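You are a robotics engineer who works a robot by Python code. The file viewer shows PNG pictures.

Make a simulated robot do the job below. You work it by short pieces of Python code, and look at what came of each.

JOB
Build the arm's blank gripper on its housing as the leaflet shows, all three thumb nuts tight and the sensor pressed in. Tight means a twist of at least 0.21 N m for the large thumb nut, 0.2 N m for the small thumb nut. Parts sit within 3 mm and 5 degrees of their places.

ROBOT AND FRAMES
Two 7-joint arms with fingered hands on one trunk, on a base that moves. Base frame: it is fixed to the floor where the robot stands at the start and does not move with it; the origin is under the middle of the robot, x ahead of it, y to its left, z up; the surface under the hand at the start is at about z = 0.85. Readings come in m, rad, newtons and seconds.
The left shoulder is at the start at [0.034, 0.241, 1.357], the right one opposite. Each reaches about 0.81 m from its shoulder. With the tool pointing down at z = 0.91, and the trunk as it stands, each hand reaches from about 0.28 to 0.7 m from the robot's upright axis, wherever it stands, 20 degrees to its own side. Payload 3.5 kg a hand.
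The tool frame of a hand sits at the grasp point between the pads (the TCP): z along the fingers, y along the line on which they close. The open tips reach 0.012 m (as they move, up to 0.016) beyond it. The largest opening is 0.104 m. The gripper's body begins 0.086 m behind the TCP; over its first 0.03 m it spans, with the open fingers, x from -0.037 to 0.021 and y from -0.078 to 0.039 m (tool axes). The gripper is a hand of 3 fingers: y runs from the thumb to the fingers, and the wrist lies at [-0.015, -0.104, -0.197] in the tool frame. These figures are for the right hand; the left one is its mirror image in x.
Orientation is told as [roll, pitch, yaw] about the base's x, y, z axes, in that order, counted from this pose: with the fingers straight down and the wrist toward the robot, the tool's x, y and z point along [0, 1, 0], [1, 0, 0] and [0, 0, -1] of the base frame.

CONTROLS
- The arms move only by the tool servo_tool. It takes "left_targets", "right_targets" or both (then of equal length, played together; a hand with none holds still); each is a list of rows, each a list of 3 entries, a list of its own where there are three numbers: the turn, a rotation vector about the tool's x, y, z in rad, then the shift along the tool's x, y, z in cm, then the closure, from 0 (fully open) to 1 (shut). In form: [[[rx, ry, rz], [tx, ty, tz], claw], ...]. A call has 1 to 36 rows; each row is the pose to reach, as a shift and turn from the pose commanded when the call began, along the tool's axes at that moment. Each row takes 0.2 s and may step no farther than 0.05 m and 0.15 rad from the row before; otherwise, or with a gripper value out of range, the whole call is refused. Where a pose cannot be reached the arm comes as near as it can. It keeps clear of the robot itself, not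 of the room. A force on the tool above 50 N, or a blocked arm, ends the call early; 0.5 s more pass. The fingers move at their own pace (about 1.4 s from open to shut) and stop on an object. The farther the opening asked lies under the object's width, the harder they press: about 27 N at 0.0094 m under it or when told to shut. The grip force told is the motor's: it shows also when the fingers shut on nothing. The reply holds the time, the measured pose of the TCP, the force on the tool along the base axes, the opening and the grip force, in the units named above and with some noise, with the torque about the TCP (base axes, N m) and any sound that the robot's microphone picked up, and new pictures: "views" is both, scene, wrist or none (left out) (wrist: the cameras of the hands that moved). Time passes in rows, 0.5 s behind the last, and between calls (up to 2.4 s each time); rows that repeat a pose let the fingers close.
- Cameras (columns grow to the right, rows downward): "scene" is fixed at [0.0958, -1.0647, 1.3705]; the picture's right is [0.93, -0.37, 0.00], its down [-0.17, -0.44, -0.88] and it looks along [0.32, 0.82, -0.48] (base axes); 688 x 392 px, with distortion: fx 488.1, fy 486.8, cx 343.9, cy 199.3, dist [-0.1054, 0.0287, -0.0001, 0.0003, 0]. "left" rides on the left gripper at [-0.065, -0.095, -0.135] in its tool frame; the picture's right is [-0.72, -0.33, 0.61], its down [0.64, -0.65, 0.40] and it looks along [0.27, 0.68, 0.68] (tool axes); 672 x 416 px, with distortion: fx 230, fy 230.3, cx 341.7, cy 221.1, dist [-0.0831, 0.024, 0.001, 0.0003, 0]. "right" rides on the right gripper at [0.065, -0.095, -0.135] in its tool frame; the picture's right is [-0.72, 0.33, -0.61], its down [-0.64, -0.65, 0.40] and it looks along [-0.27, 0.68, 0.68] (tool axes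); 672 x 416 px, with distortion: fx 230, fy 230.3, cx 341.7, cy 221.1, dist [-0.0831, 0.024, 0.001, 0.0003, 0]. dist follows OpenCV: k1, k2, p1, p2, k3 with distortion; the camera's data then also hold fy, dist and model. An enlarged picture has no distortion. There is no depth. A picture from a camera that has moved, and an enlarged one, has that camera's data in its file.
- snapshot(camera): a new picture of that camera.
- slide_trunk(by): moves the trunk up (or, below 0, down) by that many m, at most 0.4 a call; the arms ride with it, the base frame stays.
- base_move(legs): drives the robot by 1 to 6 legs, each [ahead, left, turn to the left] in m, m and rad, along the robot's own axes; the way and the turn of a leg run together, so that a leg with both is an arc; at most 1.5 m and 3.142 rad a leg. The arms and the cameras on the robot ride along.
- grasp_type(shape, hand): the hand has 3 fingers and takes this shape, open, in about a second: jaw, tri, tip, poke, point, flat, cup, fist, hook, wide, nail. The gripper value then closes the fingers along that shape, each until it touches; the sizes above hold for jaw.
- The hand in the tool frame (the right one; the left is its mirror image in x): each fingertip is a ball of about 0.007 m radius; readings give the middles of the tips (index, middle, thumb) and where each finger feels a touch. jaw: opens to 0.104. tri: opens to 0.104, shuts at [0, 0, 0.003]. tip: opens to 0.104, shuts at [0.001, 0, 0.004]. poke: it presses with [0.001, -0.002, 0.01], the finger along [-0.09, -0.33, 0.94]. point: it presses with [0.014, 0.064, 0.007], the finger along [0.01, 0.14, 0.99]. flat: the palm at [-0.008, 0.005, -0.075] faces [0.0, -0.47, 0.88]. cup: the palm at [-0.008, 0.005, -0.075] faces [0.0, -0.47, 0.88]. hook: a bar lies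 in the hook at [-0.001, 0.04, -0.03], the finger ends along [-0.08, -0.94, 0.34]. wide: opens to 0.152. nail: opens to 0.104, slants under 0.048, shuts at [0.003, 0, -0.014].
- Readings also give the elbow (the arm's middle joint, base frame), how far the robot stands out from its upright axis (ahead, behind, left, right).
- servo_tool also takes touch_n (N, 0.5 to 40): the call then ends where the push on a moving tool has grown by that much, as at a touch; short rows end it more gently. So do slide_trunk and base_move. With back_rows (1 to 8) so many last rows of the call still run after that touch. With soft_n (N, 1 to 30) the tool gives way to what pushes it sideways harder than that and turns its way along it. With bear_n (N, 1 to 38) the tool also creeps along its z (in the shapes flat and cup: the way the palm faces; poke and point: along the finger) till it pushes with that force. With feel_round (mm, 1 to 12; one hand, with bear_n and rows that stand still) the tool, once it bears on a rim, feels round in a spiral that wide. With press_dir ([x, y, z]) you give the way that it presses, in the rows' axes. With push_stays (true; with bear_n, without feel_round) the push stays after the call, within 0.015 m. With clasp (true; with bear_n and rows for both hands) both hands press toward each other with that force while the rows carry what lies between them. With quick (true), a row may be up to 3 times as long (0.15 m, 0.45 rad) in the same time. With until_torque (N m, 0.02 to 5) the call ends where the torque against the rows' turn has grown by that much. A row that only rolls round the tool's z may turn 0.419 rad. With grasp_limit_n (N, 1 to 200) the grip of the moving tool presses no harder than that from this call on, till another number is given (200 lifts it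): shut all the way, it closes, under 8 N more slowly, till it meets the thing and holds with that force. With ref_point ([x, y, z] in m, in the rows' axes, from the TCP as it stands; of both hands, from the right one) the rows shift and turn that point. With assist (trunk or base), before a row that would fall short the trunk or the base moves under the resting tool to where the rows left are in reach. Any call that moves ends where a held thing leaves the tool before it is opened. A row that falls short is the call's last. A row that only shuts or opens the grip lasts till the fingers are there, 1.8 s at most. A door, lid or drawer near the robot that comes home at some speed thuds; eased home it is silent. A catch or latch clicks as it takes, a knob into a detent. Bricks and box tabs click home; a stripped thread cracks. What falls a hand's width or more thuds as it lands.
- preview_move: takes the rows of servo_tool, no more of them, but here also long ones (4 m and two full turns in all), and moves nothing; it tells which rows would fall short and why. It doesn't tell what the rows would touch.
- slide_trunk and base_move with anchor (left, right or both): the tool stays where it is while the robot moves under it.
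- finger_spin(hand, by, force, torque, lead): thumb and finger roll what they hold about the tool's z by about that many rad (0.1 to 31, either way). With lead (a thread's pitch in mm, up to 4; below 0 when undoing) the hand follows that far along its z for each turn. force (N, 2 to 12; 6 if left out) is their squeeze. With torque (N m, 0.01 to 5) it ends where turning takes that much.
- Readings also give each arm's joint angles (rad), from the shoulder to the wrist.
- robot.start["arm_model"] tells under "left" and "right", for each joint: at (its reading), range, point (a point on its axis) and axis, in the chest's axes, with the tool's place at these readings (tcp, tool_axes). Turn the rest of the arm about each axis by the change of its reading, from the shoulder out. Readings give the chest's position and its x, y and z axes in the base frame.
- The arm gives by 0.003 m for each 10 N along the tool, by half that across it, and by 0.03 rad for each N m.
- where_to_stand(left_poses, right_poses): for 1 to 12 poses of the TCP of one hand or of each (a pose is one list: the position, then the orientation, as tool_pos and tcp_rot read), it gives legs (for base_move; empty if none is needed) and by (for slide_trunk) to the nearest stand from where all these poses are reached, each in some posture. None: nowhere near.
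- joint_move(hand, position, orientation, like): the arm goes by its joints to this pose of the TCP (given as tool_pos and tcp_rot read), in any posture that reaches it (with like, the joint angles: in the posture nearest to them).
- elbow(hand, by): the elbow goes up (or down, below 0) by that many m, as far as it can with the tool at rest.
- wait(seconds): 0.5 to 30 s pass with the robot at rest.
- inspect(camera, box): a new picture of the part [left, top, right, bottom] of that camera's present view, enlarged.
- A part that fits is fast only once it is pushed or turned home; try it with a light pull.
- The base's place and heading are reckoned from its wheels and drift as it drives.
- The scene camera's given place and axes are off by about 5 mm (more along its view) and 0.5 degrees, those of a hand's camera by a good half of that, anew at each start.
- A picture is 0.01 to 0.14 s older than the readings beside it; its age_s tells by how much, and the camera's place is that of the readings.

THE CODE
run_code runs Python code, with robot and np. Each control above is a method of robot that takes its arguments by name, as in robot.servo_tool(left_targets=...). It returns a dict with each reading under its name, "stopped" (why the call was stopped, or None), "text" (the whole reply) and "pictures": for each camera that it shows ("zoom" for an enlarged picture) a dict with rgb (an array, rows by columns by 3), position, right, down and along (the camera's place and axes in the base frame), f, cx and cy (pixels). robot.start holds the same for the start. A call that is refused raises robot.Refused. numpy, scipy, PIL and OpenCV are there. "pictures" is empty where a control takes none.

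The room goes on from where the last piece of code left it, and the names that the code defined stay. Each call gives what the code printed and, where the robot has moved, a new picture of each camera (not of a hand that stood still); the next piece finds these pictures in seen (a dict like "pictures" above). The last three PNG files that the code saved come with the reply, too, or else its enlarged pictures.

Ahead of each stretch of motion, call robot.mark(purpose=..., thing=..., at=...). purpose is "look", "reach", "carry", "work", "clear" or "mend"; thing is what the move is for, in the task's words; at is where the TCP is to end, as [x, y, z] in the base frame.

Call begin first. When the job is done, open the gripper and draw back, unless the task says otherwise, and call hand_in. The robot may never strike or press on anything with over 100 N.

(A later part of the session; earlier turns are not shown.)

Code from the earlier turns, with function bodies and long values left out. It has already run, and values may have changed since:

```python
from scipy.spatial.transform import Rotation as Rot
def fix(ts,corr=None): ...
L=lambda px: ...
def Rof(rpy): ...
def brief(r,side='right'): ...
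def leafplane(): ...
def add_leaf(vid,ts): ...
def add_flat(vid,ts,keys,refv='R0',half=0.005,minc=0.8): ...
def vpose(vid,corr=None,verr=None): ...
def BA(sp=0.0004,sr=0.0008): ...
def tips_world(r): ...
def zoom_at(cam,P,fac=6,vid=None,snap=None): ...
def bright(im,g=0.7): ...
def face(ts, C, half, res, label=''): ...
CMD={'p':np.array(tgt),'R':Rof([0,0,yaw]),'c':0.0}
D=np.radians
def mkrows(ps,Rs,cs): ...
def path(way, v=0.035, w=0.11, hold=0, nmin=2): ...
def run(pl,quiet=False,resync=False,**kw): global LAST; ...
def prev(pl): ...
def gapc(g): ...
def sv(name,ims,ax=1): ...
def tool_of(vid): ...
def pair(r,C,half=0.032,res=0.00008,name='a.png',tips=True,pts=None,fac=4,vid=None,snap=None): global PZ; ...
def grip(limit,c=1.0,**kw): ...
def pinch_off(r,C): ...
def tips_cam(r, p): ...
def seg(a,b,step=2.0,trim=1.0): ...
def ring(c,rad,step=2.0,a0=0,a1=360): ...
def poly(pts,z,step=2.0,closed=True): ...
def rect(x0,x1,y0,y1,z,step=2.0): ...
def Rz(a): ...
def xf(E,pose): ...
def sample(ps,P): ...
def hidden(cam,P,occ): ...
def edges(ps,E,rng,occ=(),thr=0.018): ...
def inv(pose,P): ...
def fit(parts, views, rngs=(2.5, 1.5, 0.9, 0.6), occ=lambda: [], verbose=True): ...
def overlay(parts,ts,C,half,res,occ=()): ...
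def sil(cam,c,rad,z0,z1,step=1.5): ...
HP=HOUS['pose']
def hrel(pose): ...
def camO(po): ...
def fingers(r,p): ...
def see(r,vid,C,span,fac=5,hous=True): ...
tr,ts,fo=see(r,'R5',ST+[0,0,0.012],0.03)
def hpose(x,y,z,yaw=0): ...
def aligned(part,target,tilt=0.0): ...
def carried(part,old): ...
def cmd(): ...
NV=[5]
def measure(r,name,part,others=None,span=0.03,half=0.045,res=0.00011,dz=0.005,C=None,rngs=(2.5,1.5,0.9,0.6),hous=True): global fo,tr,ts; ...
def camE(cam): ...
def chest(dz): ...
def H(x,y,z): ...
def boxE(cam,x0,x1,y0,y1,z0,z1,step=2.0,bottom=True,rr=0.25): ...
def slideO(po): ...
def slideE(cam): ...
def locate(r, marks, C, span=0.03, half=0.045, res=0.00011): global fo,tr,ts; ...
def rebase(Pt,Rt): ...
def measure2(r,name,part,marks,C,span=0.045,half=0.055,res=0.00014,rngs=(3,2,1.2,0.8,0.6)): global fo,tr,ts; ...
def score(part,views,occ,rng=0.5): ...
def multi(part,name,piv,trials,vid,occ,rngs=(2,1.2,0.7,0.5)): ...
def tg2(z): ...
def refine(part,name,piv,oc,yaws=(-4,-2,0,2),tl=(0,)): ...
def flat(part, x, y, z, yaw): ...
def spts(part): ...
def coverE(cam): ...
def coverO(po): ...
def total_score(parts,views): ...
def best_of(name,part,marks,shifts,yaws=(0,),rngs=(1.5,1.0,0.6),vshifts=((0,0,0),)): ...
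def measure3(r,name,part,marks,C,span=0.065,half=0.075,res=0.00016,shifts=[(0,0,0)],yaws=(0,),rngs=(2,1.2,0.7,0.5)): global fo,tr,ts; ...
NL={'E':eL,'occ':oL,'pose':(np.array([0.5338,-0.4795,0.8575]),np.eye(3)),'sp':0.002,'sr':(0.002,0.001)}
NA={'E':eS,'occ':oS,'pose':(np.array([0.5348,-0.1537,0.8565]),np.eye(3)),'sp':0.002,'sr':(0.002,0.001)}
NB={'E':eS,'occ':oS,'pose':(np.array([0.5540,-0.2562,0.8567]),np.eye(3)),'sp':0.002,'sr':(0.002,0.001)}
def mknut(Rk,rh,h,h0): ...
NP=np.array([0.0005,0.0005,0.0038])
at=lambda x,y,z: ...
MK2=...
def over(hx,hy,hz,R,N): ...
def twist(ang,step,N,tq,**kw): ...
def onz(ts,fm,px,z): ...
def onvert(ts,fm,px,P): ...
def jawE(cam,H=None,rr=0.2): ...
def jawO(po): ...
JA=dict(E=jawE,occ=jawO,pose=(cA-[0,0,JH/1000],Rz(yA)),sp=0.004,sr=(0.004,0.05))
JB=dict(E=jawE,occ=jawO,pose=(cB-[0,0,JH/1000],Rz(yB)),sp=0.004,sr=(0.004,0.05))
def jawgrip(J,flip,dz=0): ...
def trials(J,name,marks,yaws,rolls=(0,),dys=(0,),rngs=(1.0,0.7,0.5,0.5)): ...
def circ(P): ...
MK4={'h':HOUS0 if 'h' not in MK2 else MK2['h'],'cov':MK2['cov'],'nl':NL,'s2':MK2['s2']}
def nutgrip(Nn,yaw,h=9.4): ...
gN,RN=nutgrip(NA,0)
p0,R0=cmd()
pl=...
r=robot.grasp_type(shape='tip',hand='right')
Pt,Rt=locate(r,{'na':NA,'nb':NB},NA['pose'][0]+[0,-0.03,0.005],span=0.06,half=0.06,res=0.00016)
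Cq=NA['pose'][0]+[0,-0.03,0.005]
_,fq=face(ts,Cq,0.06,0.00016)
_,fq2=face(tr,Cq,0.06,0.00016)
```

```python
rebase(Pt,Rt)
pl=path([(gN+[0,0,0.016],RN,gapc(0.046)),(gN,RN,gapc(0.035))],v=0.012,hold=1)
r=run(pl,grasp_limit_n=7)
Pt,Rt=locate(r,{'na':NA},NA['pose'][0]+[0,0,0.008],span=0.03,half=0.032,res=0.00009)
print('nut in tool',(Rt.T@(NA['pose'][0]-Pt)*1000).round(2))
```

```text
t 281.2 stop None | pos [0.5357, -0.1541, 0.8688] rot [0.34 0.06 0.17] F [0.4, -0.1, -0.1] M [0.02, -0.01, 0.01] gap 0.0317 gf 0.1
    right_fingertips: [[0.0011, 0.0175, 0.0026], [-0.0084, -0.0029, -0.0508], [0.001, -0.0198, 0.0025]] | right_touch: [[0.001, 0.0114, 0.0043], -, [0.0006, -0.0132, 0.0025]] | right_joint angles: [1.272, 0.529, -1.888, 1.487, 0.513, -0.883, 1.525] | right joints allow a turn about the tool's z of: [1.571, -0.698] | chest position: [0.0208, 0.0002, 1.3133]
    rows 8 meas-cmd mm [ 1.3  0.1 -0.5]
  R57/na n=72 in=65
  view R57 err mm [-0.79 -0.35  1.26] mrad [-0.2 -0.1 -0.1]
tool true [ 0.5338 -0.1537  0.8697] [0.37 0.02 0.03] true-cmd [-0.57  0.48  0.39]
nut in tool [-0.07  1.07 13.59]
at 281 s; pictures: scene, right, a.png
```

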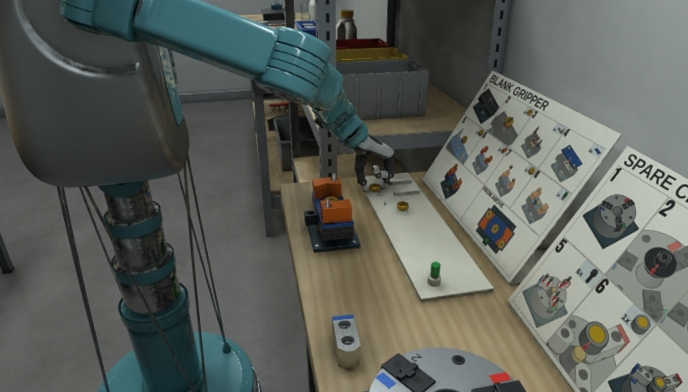

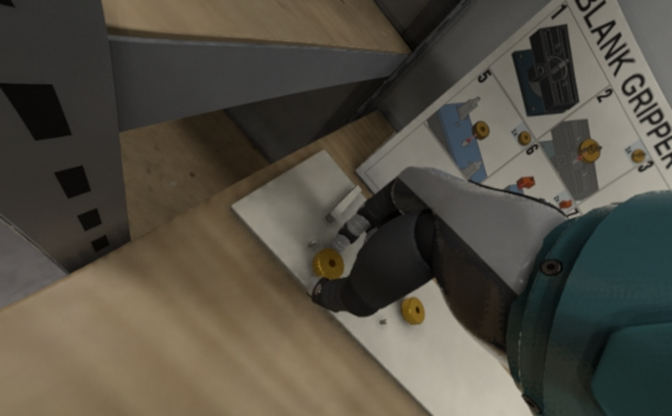

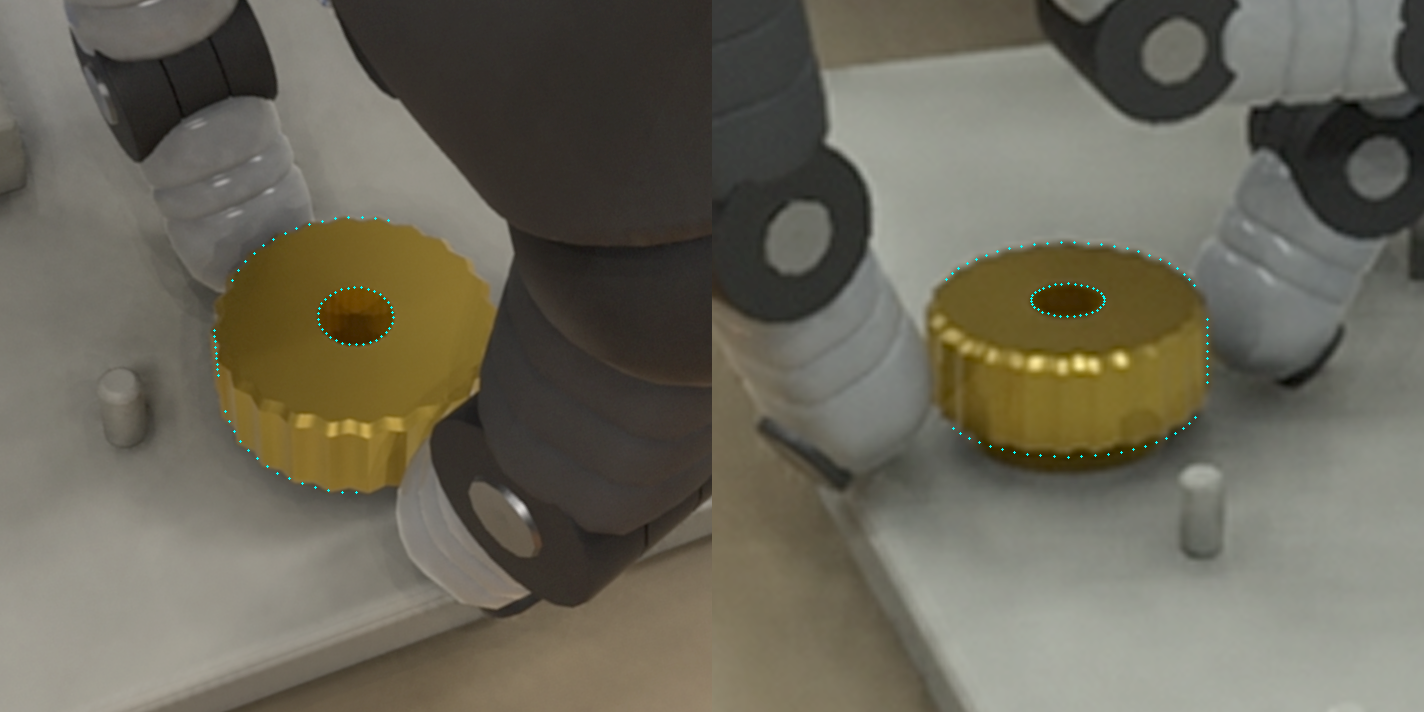

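```python
r=grip(7)
NA['sp']=0.004; NA['sr']=(0.05,0.001)
Pt,Rt=measure3(r,'na',NA,{},NA['pose'][0]+[0,0,0.008],span=0.03,half=0.032,res=0.00009)
```

```text
t 282.7 stop None | pos [0.5359, -0.1538, 0.8703] rot [ 0.17 -0.11  0.06] F [1.0, -1.0, 2.1] M [0.0, -0.12, -0.02] gap 0.0187 gf 6.8
    right_mean force: [0.64, -0.24, 2.63] | right_fingertips: [[0.0008, 0.0174, 0.0044], [-0.0096, -0.0034, -0.0516], [0.0002, -0.0165, 0.0032]] | right_touch: [[0.0009, 0.0144, 0.0063], -, [0.0006, -0.0106, 0.0033]] | right_joint angles: [1.274, 0.531, -1.887, 1.489, 0.511, -0.885, 1.527] | right joints allow a turn about the tool's z of: [1.571, -0.698] | chest position: [0.0205, 0.0001, 1.3133]
    rows 1 meas-cmd mm [1.5 0.4 1. ]
score 0.778 na [127.2  154.75 -51.  ] [-0.61  1.74 10.34] in tool [-0.2   1.58 14.38] true-cmd [-0.06  1.05  0.84]
at 283 s; pictures: scene, right, a.png
```

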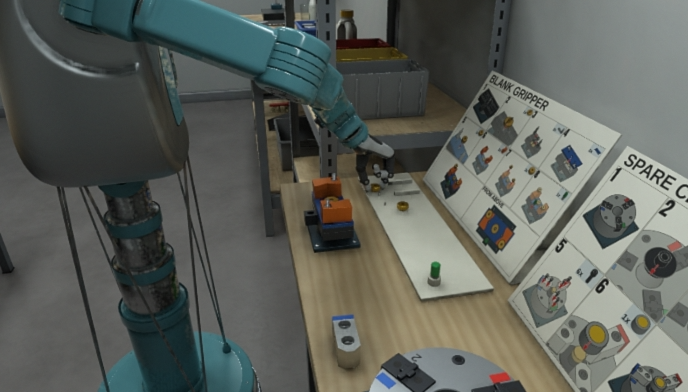

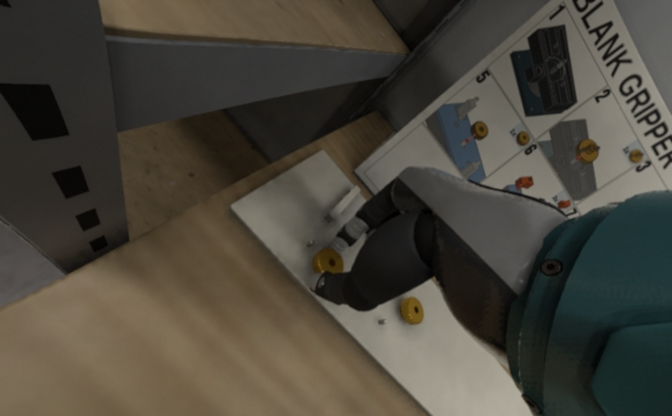

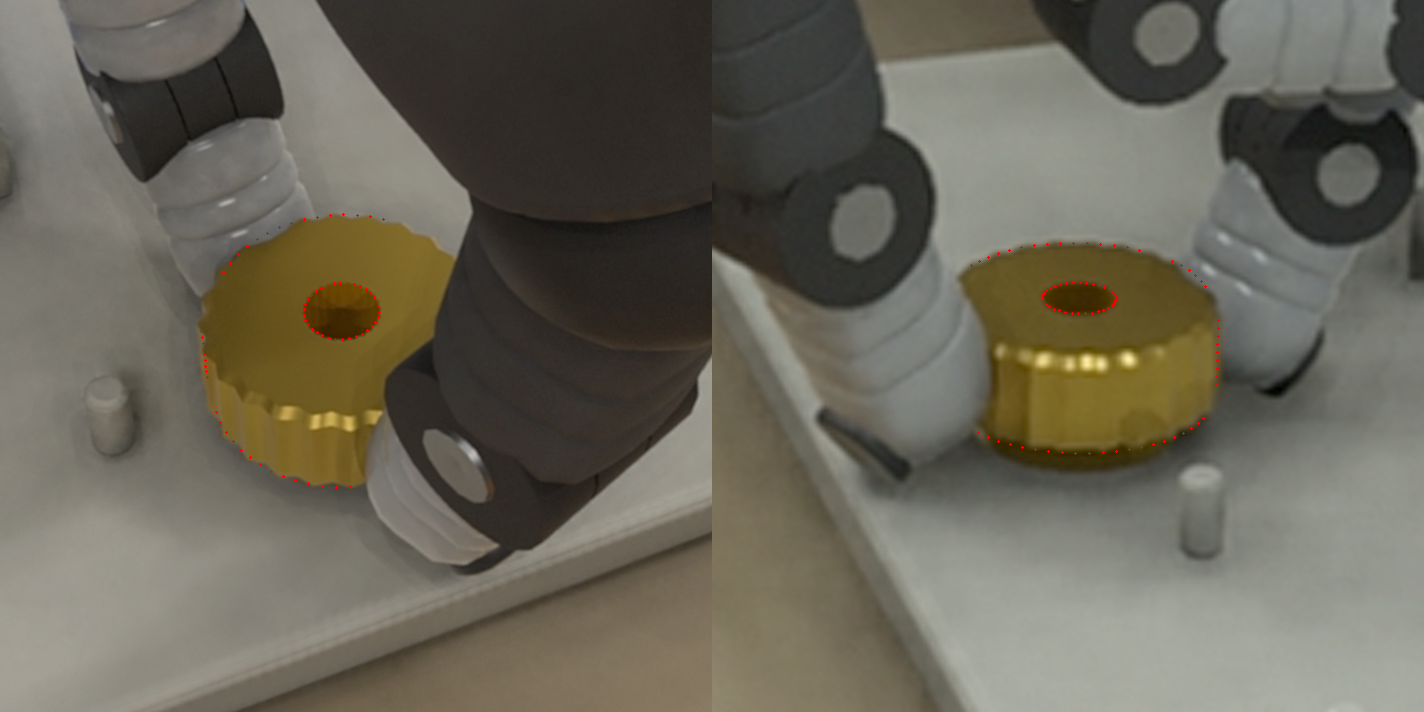

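```python
rebase(Pt,Rt); old=cmd()
fin,_=aligned(NA['pose'],(hpose(16.1,54.2,42)[0],NA['pose'][1]),0)
robot.mark(purpose='carry',thing='small thumb nut',at=[float(x) for x in fin])
p0=CMD['p'].copy()
r=run(([p0+[0,0,z] for z in(0.003,0.009,0.016,0.02)],[CMD['R']]*4,[1]*4)); NA['pose']=carried(NA['pose'],old)
Pt,Rt=measure3(r,'na',NA,{},NA['pose'][0]+[0,0,0.008],span=0.03,half=0.032,res=0.00009,shifts=[(0,0,0),(0,0,-1.5)])
```

```text
t 283.8 stop None | pos [0.5333, -0.153, 0.8897] rot [0.23 0.11 0.11] F [-0.1, -0.3, -0.2] M [-0.01, -0.03, -0.01] gap 0.0173 gf 6.3
    right_fingertips: [[0.0007, 0.0154, 0.0044], [-0.008, -0.0019, -0.0588], [0.0002, -0.0165, 0.0032]] | right_touch: [[0.0004, 0.0116, 0.0041], -, [0.0015, -0.0115, 0.0029]] | right_joint angles: [1.307, 0.555, -1.873, 1.548, 0.545, -0.923, 1.506] | right joints allow a turn about the tool's z of: [1.745, -0.698] | chest position: [0.0207, 0.0002, 1.3133]
    rows 4 meas-cmd mm [-1.   0.2 -0.5]
score 0.715 na [126.23 156.   -33.11] [-0.26  1.32 10.35] in tool [-0.41  1.77 14.91] true-cmd [-0.93  1.63 -1.58]
at 284 s; pictures: scene, right, a.png
```

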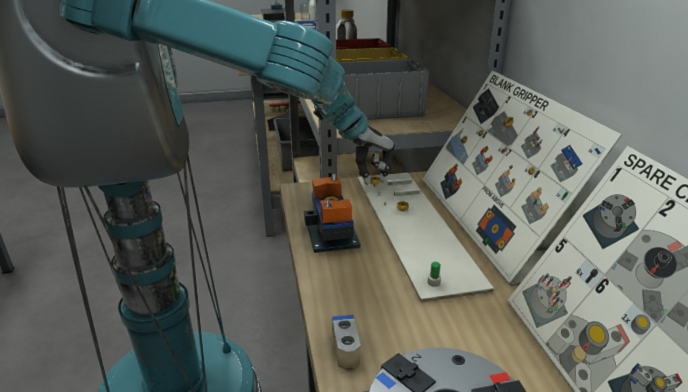

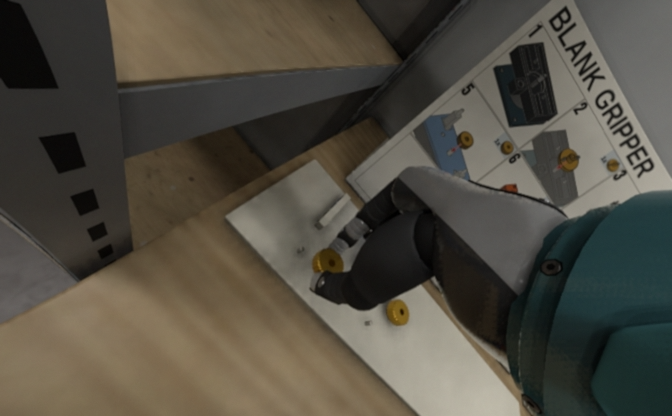

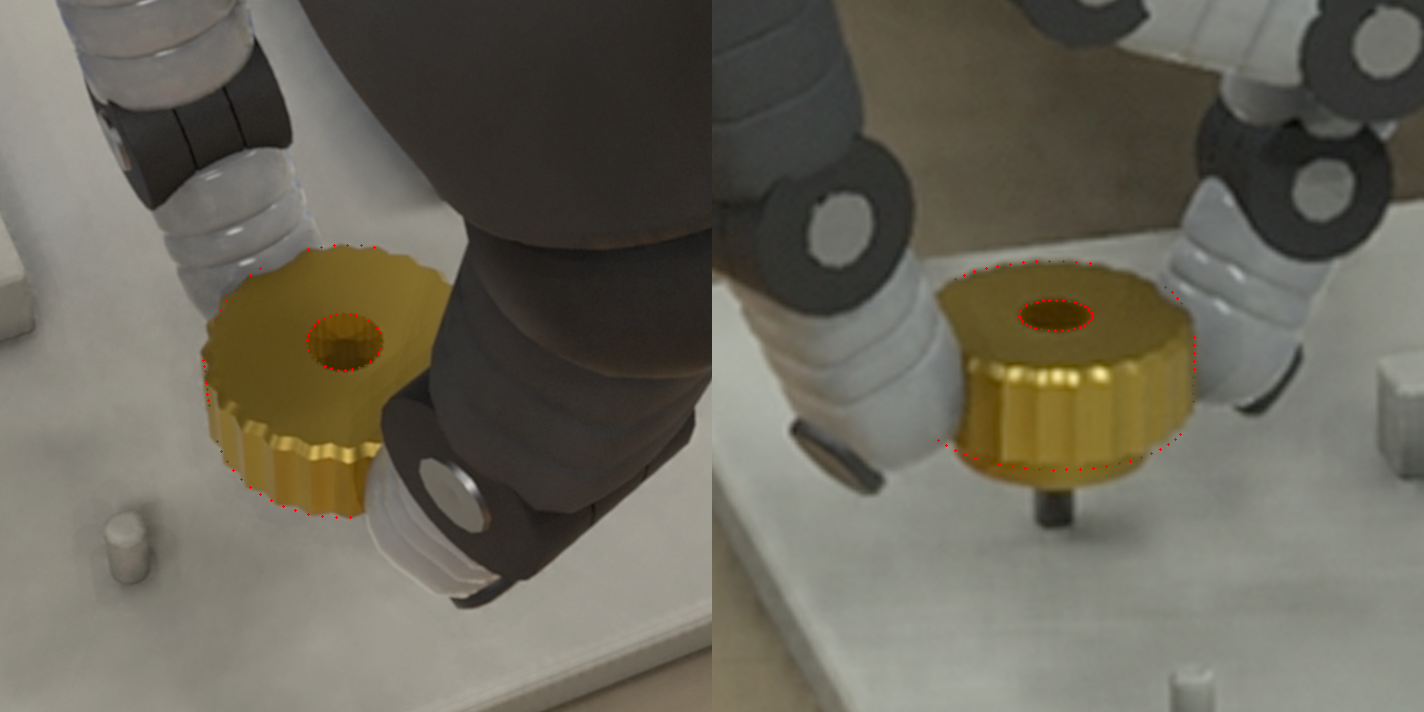

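```python
rel=(Rt.T@(NA['pose'][0]-Pt),Rt.T@NA['pose'][1])
rebase(np.array(r['right_tool_pos'])+[0,0,-0.001],Rof(r['right_tcp_rot'])); old=cmd(); NA['pose']=(old[0]+old[1]@rel[0],old[1]@rel[1])
def nuttarget(Nn,x,y,z,tilt=1.0):
    # stand the nut upright at this place, without turning it about its own axis
    ax=Nn['pose'][1][:,2]; up=HP[1][:,2]; rv=np.cross(ax,up)*tilt; dR=Rot.from_rotvec(rv).as_matrix()
    return hpose(x,y,z)[0]+dR@(CMD['p']-Nn['pose'][0]),dR@CMD['R']
tp,tR=nuttarget(NA,16.1,54.2,55,0.5)
p0=CMD['p'].copy()
pl=path([(p0+[-0.015,-0.01,0.05],None,1),(tp+[0.045,0.027,0.01],tR,1),(tp+[0.008,0.005,0.007],tR,1),(tp,tR,1)],v=0.03,hold=1)
for p,R in zip(pl[0],pl[1]): print((inv(HP,p+R@rel[0])*1000).round(0),end=' ')
r=run(pl); NA['pose']=carried(NA['pose'],old)
MK5={'h':MK4['h'],'cov':MK4['cov'],'nl':NL,'s2':MK2['s2'],'ja':JA}
CP2=hpose(16,54,48)[0]
vid='R%d'%(NV[0]+1)
Pt,Rt=measure3(r,'na',NA,MK5,CP2,span=0.07,half=0.04,res=0.0001,shifts=[(0,0,0),(0,0,-1.5),(0,0,1.5),(1.5,0,0),(-1.5,0,0),(0,1.5,0),(0,-1.5,0)])
```

```text
[126. 154. -25.] [121. 149.  -3.] [112. 140.  21.] [ 97. 126.  41.] [ 77. 108.  58.] [56. 89. 65.] [33. 69. 64.] [19. 57. 59.] [16. 54. 55.] [16. 54. 55.] t 286.0 stop None | pos [0.4069, -0.2304, 0.977] rot [ 0.4  -0.4   0.11] F [-0.1, 0.0, 0.1] M [0.01, 0.02, 0.01] gap 0.0173 gf 7.0
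    right_fingertips: [[0.0007, 0.0154, 0.0044], [-0.008, -0.0019, -0.0588], [0.0002, -0.0165, 0.0032]] | right_touch: [[-0.0001, 0.0118, 0.0041], -, [0.0005, -0.0103, 0.0036]] | right_joint angles: [1.433, 1.066, -1.904, 2.279, 0.464, -1.152, 1.55] | right joints allow a turn about the tool's z of: [1.745, -0.873] | chest position: [0.0206, 0.0001, 1.3137]
    rows 10 meas-cmd mm [0.5 1.3 0.4]
score 0.539 na [15.8  56.07 56.55] [ 0.46  1.12 10.37] in tool [-0.16  1.47 14.66] true-cmd [0.38 1.64 1.31]
at 286 s; pictures: scene, right, a.png
```

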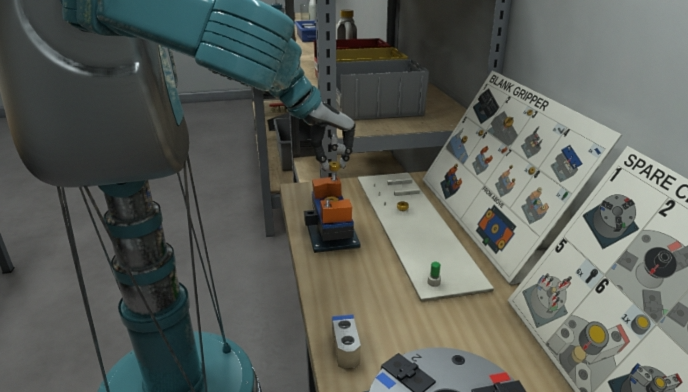

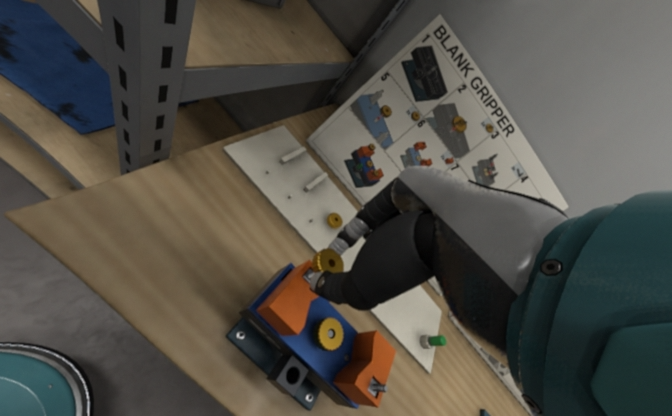

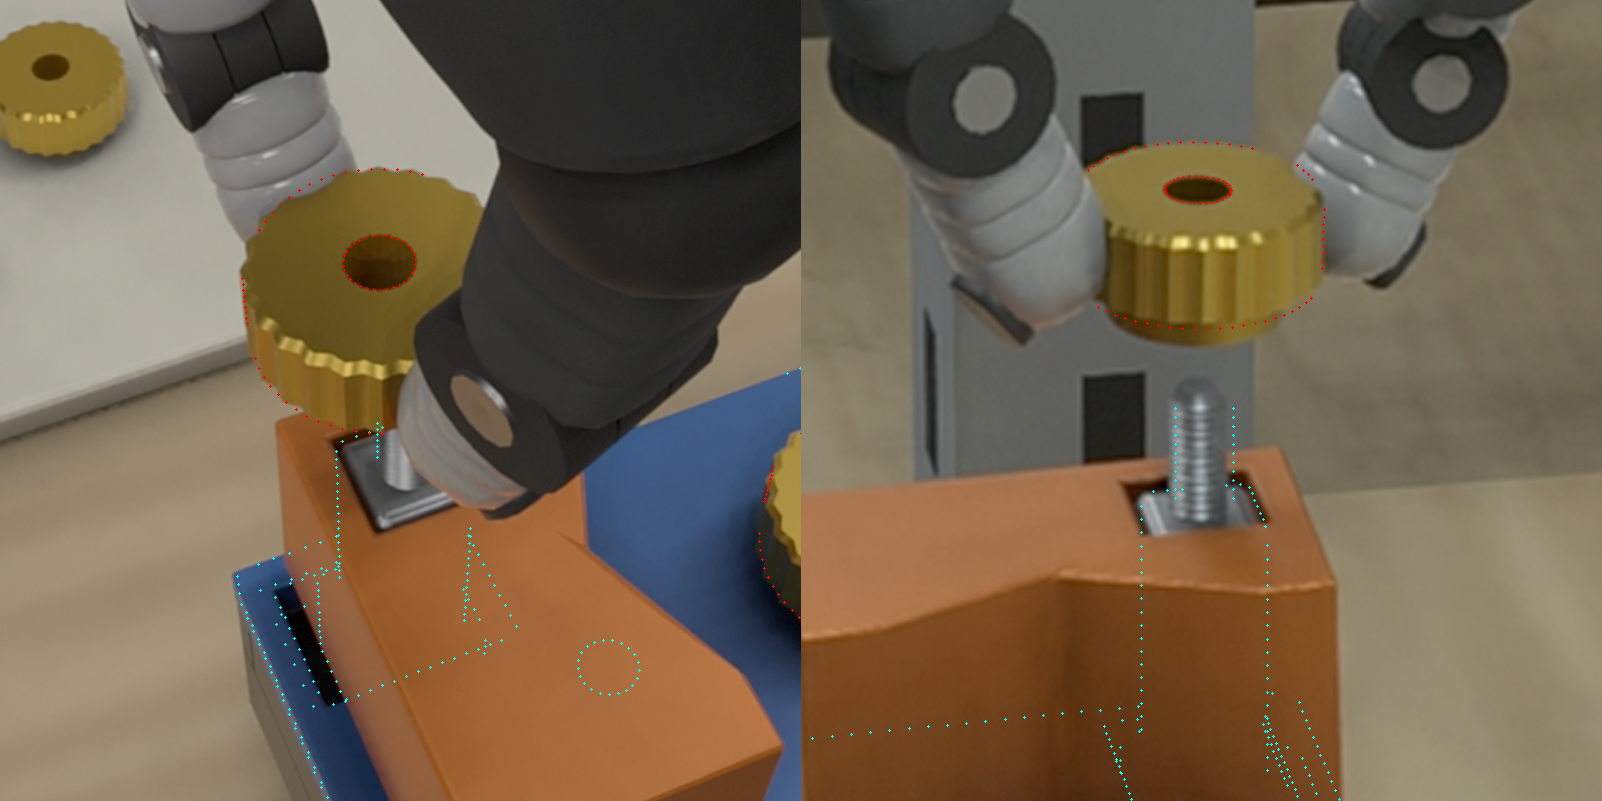

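```python
def studE(cam):
    return np.vstack([sil(cam,np.zeros(2),2.85,36.5,49,0.6)])
ST2=dict(E=studE,occ=lambda po:[('c',po,(-2.6,-2.6,36),(2.6,2.6,50))],pose=hpose(16.1,53.8,0),sp=0.002,sr=(0.003,0.001))
ST1=dict(E=studE,occ=ST2['occ'],pose=hpose(-16.1,-53.2,0),sp=0.002,sr=(0.003,0.001))
MKF={'h':MK4['h'],'cov':MK4['cov'],'nl':NL}
def fitall(free,rngs=(1.5,1.0,0.6,0.5),fixed={}):
    vid='R%d'%NV[0]; parts={k:dict(v,sp=None) for k,v in dict(MKF,**fixed).items()}; parts.update(free)
    fit(parts,{vid:(tr,True),'S0':(ts,False)},occ=lambda:fo,rngs=rngs)
    for k,v in free.items():
        q=v['pose'] if not k.startswith('st') else (v['pose'][0]+v['pose'][1][:,2]*0.046,v['pose'][1]); print(k,*hrel(q))
    return tool_of(vid),parts
JB['sp']=0.002; JB['sr']=(0.03,0.03)
(Pt,Rt),parts=fitall(dict(st2=ST2,ja=JA,jb=JB,na=NA))
sv('a.png',[overlay(parts,t,CP2,0.03,0.00008,fo) for t in (tr,ts)])
```

```text
R60/h n=130 in=106; R60/cov n=152 in=105; R60/nl n=120 in=106; R60/st2 n=1 in=1; R60/ja n=146 in=86; R60/jb n=120 in=79; R60/na n=71 in=63; S0/st2 n=36 in=30; S0/ja n=120 in=98; S0/jb n=138 in=103; S0/na n=75 in=62
  view R60 err mm [-0.09 -1.13  0.9 ] mrad [ 0.6 -1.2  1.3]
st2 [15.42 52.4  46.  ] [ 0.01  0.   -0.  ]
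ja [-16.36 -52.76   8.31] [ 1.17  2.01 -0.15]
jb [15.61 53.99  8.4 ] [  -0.76    1.03 -179.5 ]
na [15.67 55.77 56.67] [ 0.36  1.12 10.37]
at 286 s; pictures: a.png
```

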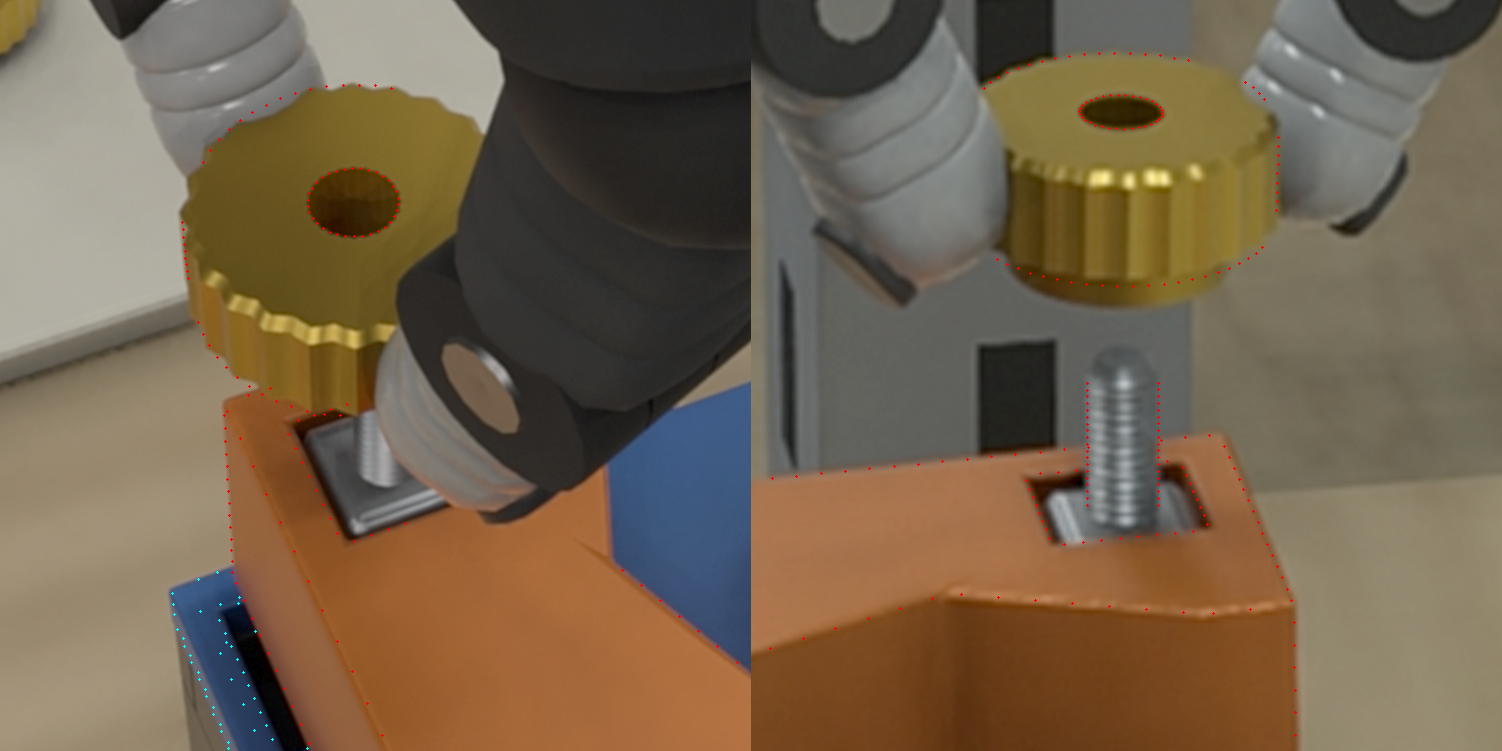

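```python
def stud_from(lines):
    # lines: (tiles, fm, px, side) side: +1 stud lies to the picture's right of the ray, 0 on it
    A=[];b=[]
    for t,fm,px,s in lines:
        pos=inv(HP,fix(t[:1])[0]['position'])*1000; X=inv(HP,fm(px))*1000; d=(X-pos)[:2]; d/=np.linalg.norm(d); n_=np.array([d[1],-d[0]])
        A.append(n_); b.append(n_@pos[:2]+s*2.85)
    return np.linalg.lstsq(np.array(A),np.array(b),rcond=None)[0].round(2)
_,f1=face(tr,CP2,0.03,0.00008); _,f2=face(ts,CP2,0.03,0.00008)
print(stud_from([(tr,f1,(357,450),1),(ts,f2,(1123-751,400),0)]))
print((inv(HP,onz(tr,f1,(385,487),hpose(0,0,35.8)[0][2]))*1000).round(2), 'near base rim')
sv('a.png',[face(tr,hpose(15.6,53.5,39)[0],0.012,0.00003)[0],face(ts,hpose(15.6,53.5,43)[0],0.012,0.00003)[0]])
```

```text
[15.53 52.74]
[13.2  54.29 35.87] near base rim
at 286 s; pictures: a.png
```

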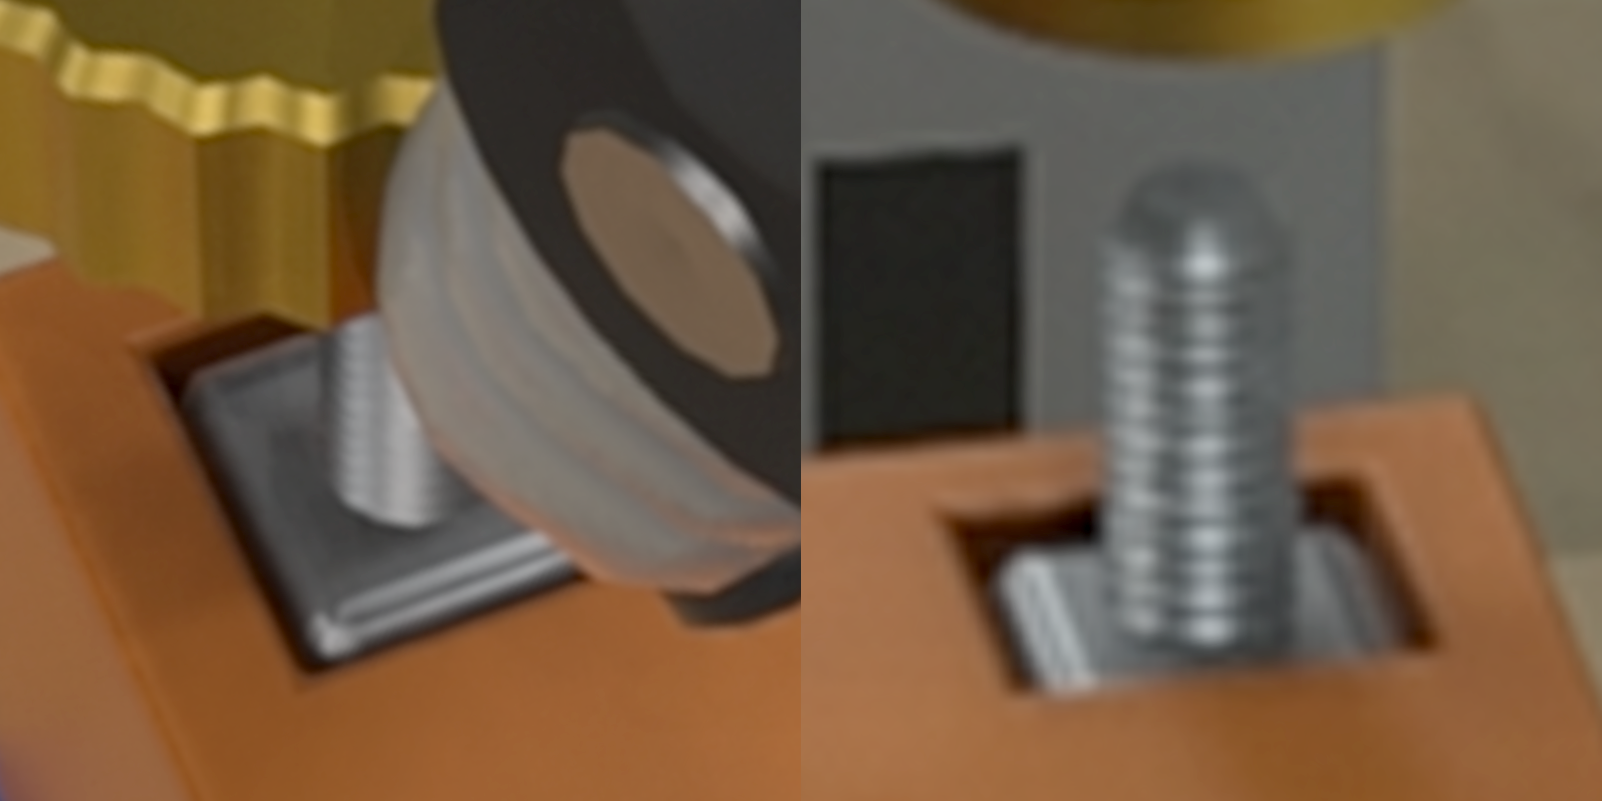

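```python
rebase(Pt,Rt); old=cmd()
tp,tR=nuttarget(NA,15.6,53.35,52.2,0.8)
r=run(path([(tp,tR,1)],v=0.004,hold=1)); NA['pose']=carried(NA['pose'],old)
MK6=dict(MKF,ja=JA,jb=JB)
Pt,Rt=measure3(r,'na',NA,MK6,CP2,span=0.07,half=0.03,res=0.00008,shifts=[(0,0,0),(0,1,0),(0,0,1)])
```

```text
t 286.9 stop None | pos [0.4077, -0.233, 0.9738] rot [ 0.   -1.32  0.23] F [0.3, 0.1, -0.1] M [0.01, -0.02, -0.02] gap 0.0173 gf 7.2
    right_fingertips: [[0.0007, 0.0154, 0.0044], [-0.008, -0.0019, -0.0588], [0.0002, -0.0165, 0.0032]] | right_touch: [[-0.0002, 0.0123, 0.0041], -, [0.0014, -0.0112, 0.0032]] | right_joint angles: [1.431, 1.065, -1.937, 2.274, 0.414, -1.143, 1.576] | right joints allow a turn about the tool's z of: [1.745, -0.873] | chest position: [0.0208, -0.0006, 1.3153]
    rows 4 meas-cmd mm [ 1.5 -0.1  0.8]
score 0.629 na [16.33 53.1  52.18] [-0.12 -0.18 10.36] in tool [-0.    1.29 14.21] true-cmd [ 0.52 -0.33  0.02]
at 287 s; pictures: scene, right, a.png
```

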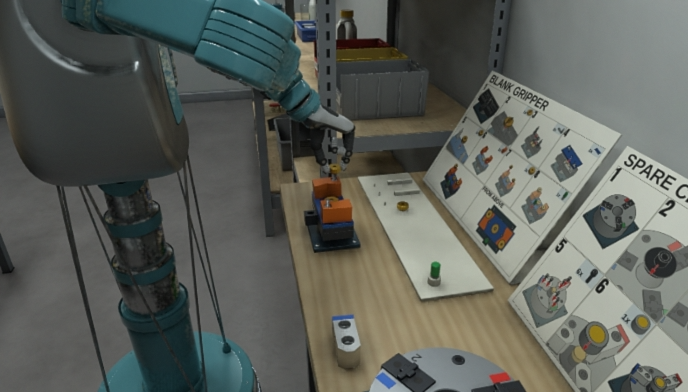

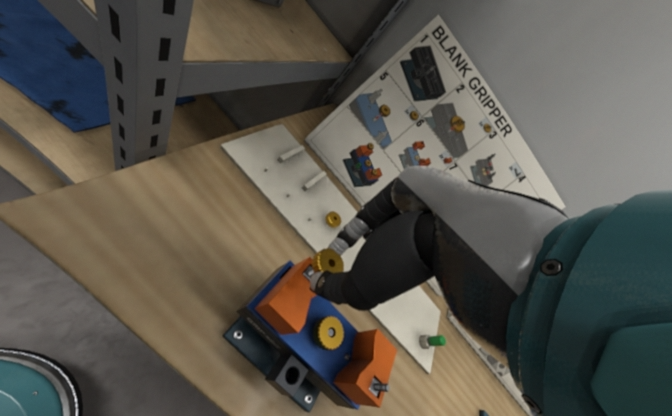

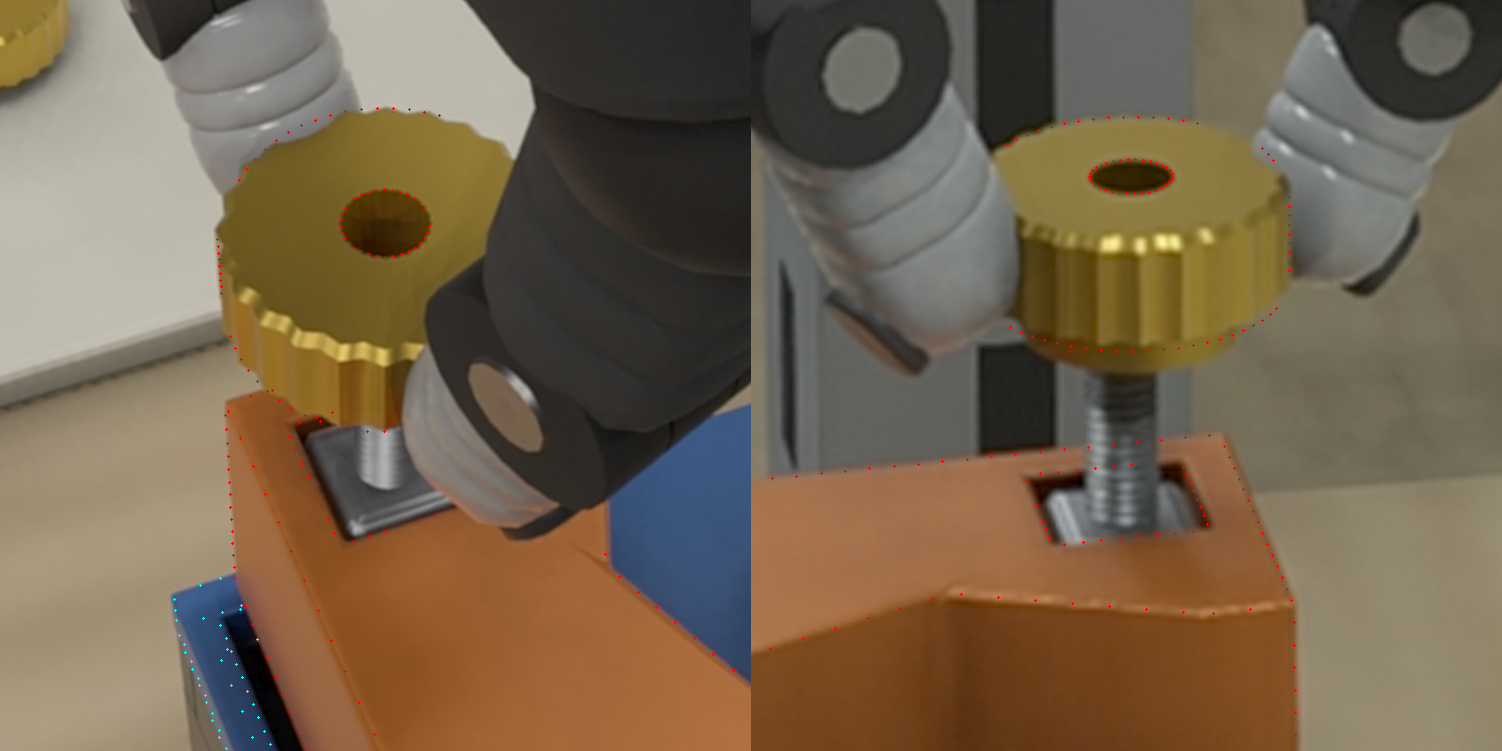

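```python
rebase(Pt,Rt); old=cmd()
P=[nuttarget(NA,15.55,53.35,z,0) for z in (51.8,51,50.2,49.4,48.5,47.5,46.5,45.5,44.5,43.5,42.5,41.5,40.5,39.5,38.5)]
r=run(([p for p,_ in P],[R for _,R in P],[1]*len(P)),touch_n=2.5); NA['pose']=carried(NA['pose'],old)
Pt,Rt=measure3(r,'na',NA,MK6,CP2,span=0.07,half=0.03,res=0.00008,shifts=[(0,0,0),(0,0,-1.5),(0,0,1.5)])
print(hrel((Pt+Rt@NP,Rt)))
```

```text
t 290.8 stop stopped in row 15 (right hand): the force on the tool changed by as much as was asked; the commanded pose now lies on the row's line, as far along as the tool got | pos [0.4068, -0.2325, 0.9604] rot [ 0.   -1.32  0.23] F [0.3, -0.6, 1.2] M [0.0, 0.02, 0.04] gap 0.0172 gf 6.5
    right_fingertips: [[0.0007, 0.0154, 0.0044], [-0.008, -0.0019, -0.0588], [0.0002, -0.0165, 0.0032]] | right_touch: [[0.0008, 0.0117, 0.0042], -, [0.0012, -0.0109, 0.0031]] | right_joint angles: [1.396, 1.052, -1.939, 2.251, 0.375, -1.133, 1.593] | right joints allow a turn about the tool's z of: [1.745, -0.873] | chest position: [0.0207, -0.0006, 1.3153] | stopped in row 15 (right hand): the force on the tool changed by as much as was asked; the commanded pose now lies on the row's line, as far along as the tool got
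    rows 15 meas-cmd mm [0.8 0.3 1. ]
score 0.593 na [15.87 53.06 40.47] [-0.18 -0.35 10.43] in tool [-0.07  1.24 13.72] true-cmd [-0.48 -0.6   0.45]
(array([14.81, 53.4 , 50.37]), array([178.59,  -0.22, 100.53]))
at 291 s; pictures: scene, right, a.png
```

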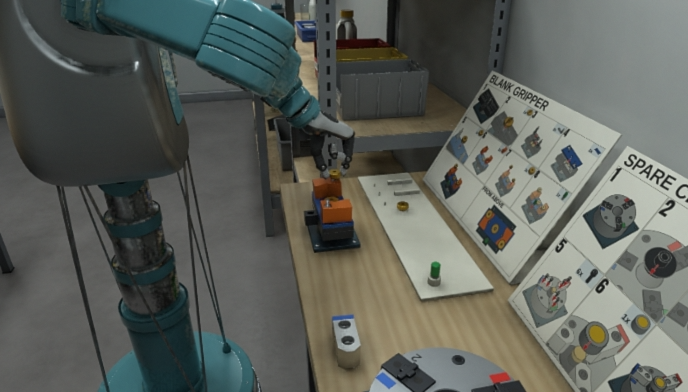

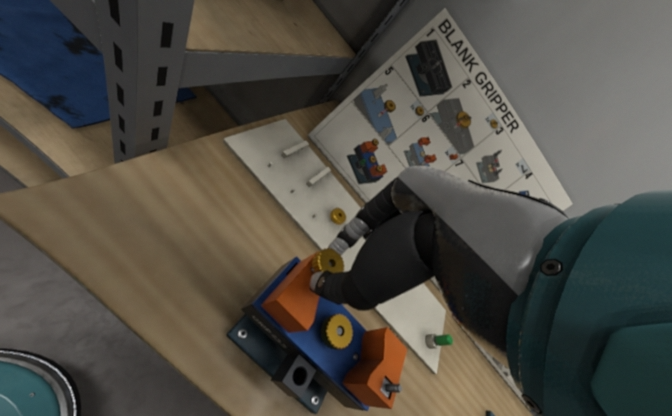

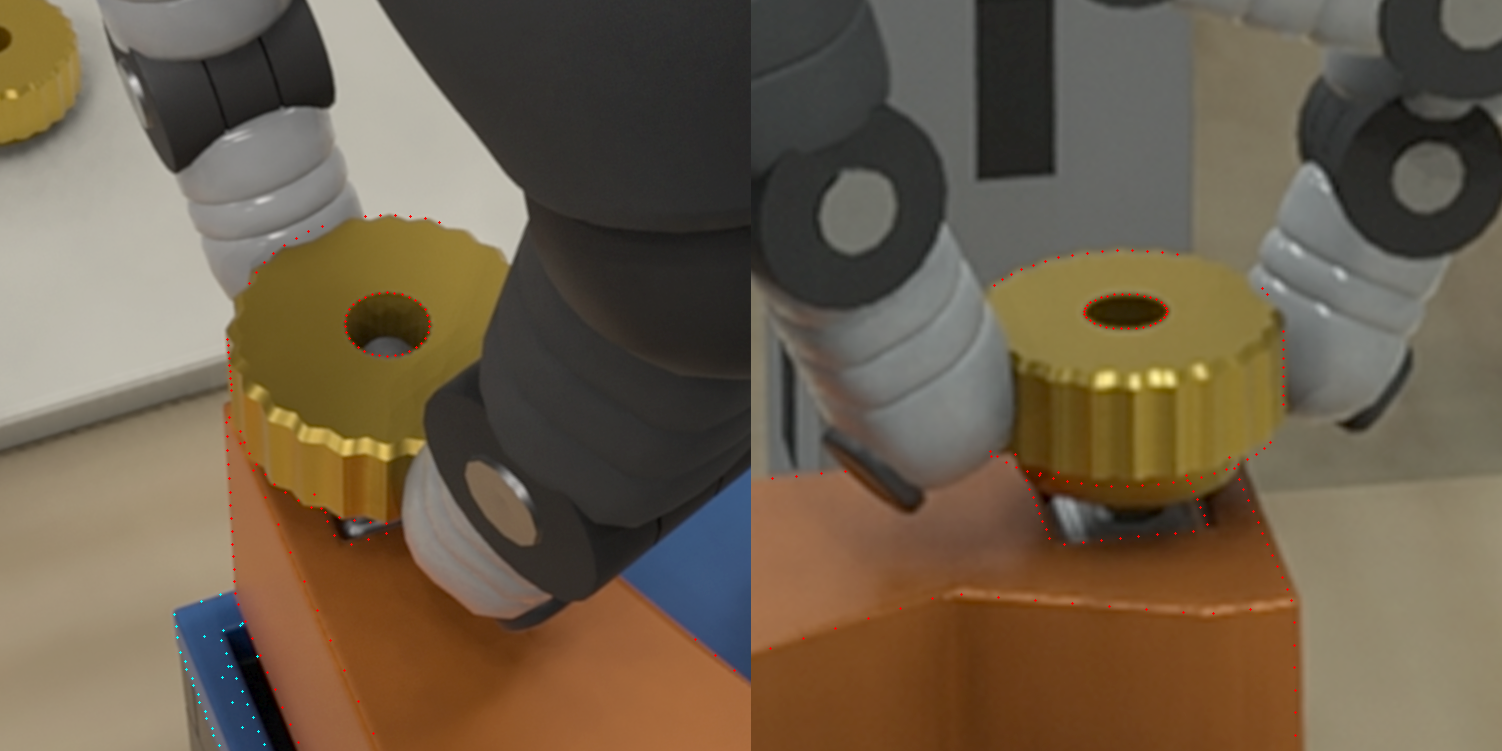

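```python
robot.mark(purpose='work',thing='small thumb nut',at=[0.4068,-0.2325,0.957])
def spin(by,lead,force=7,**kw):
    r=robot.finger_spin(hand='right',by=by,lead=lead,force=force,**kw); brief(r)
    print(' | '.join(l for l in r['text'].split('\n') if l.startswith(('fingers','strokes','stopped','right_fingertips','right_touch','sound','right joints'))))
    CMD['p']=np.array(r['right_tool_pos']); CMD['R']=Rof(r['right_tcp_rot']); CMD['c']=gapc(r['right_finger_gap']); return r
r=spin(21,1.0)
Pt,Rt=measure3(r,'na',NA,MK6,CP2,span=0.07,half=0.03,res=0.00008,shifts=[(0,0,-1.5),(0,0,-2.5),(0,0,-3.5)])
print(hrel((Pt+Rt@NP,Rt)))
```

```text
t 350.1 stop None | pos [0.4074, -0.233, 0.9568] rot [-0.06 -1.43 -0.17] F [0.8, 1.0, -0.2] M [-0.01, -0.01, -0.01] gap 0.0239 gf 0.0
right_fingertips: [[0.0047, 0.0199, 0.005], [-0.0075, -0.0027, -0.0505], [-0.0036, -0.0209, 0.0033]] | fingers rolled: 20.909 | strokes: 30
score 0.375 na [14.3  52.57 39.08] [-2.41 -0.18 10.44] in tool [-0.78 -1.04 12.71] true-cmd [-0.4   0.37  1.72]
(array([15.4 , 54.  , 48.04]), array([178.62,  -0.34,  99.74]))
at 350 s; pictures: scene, right, a.png
```

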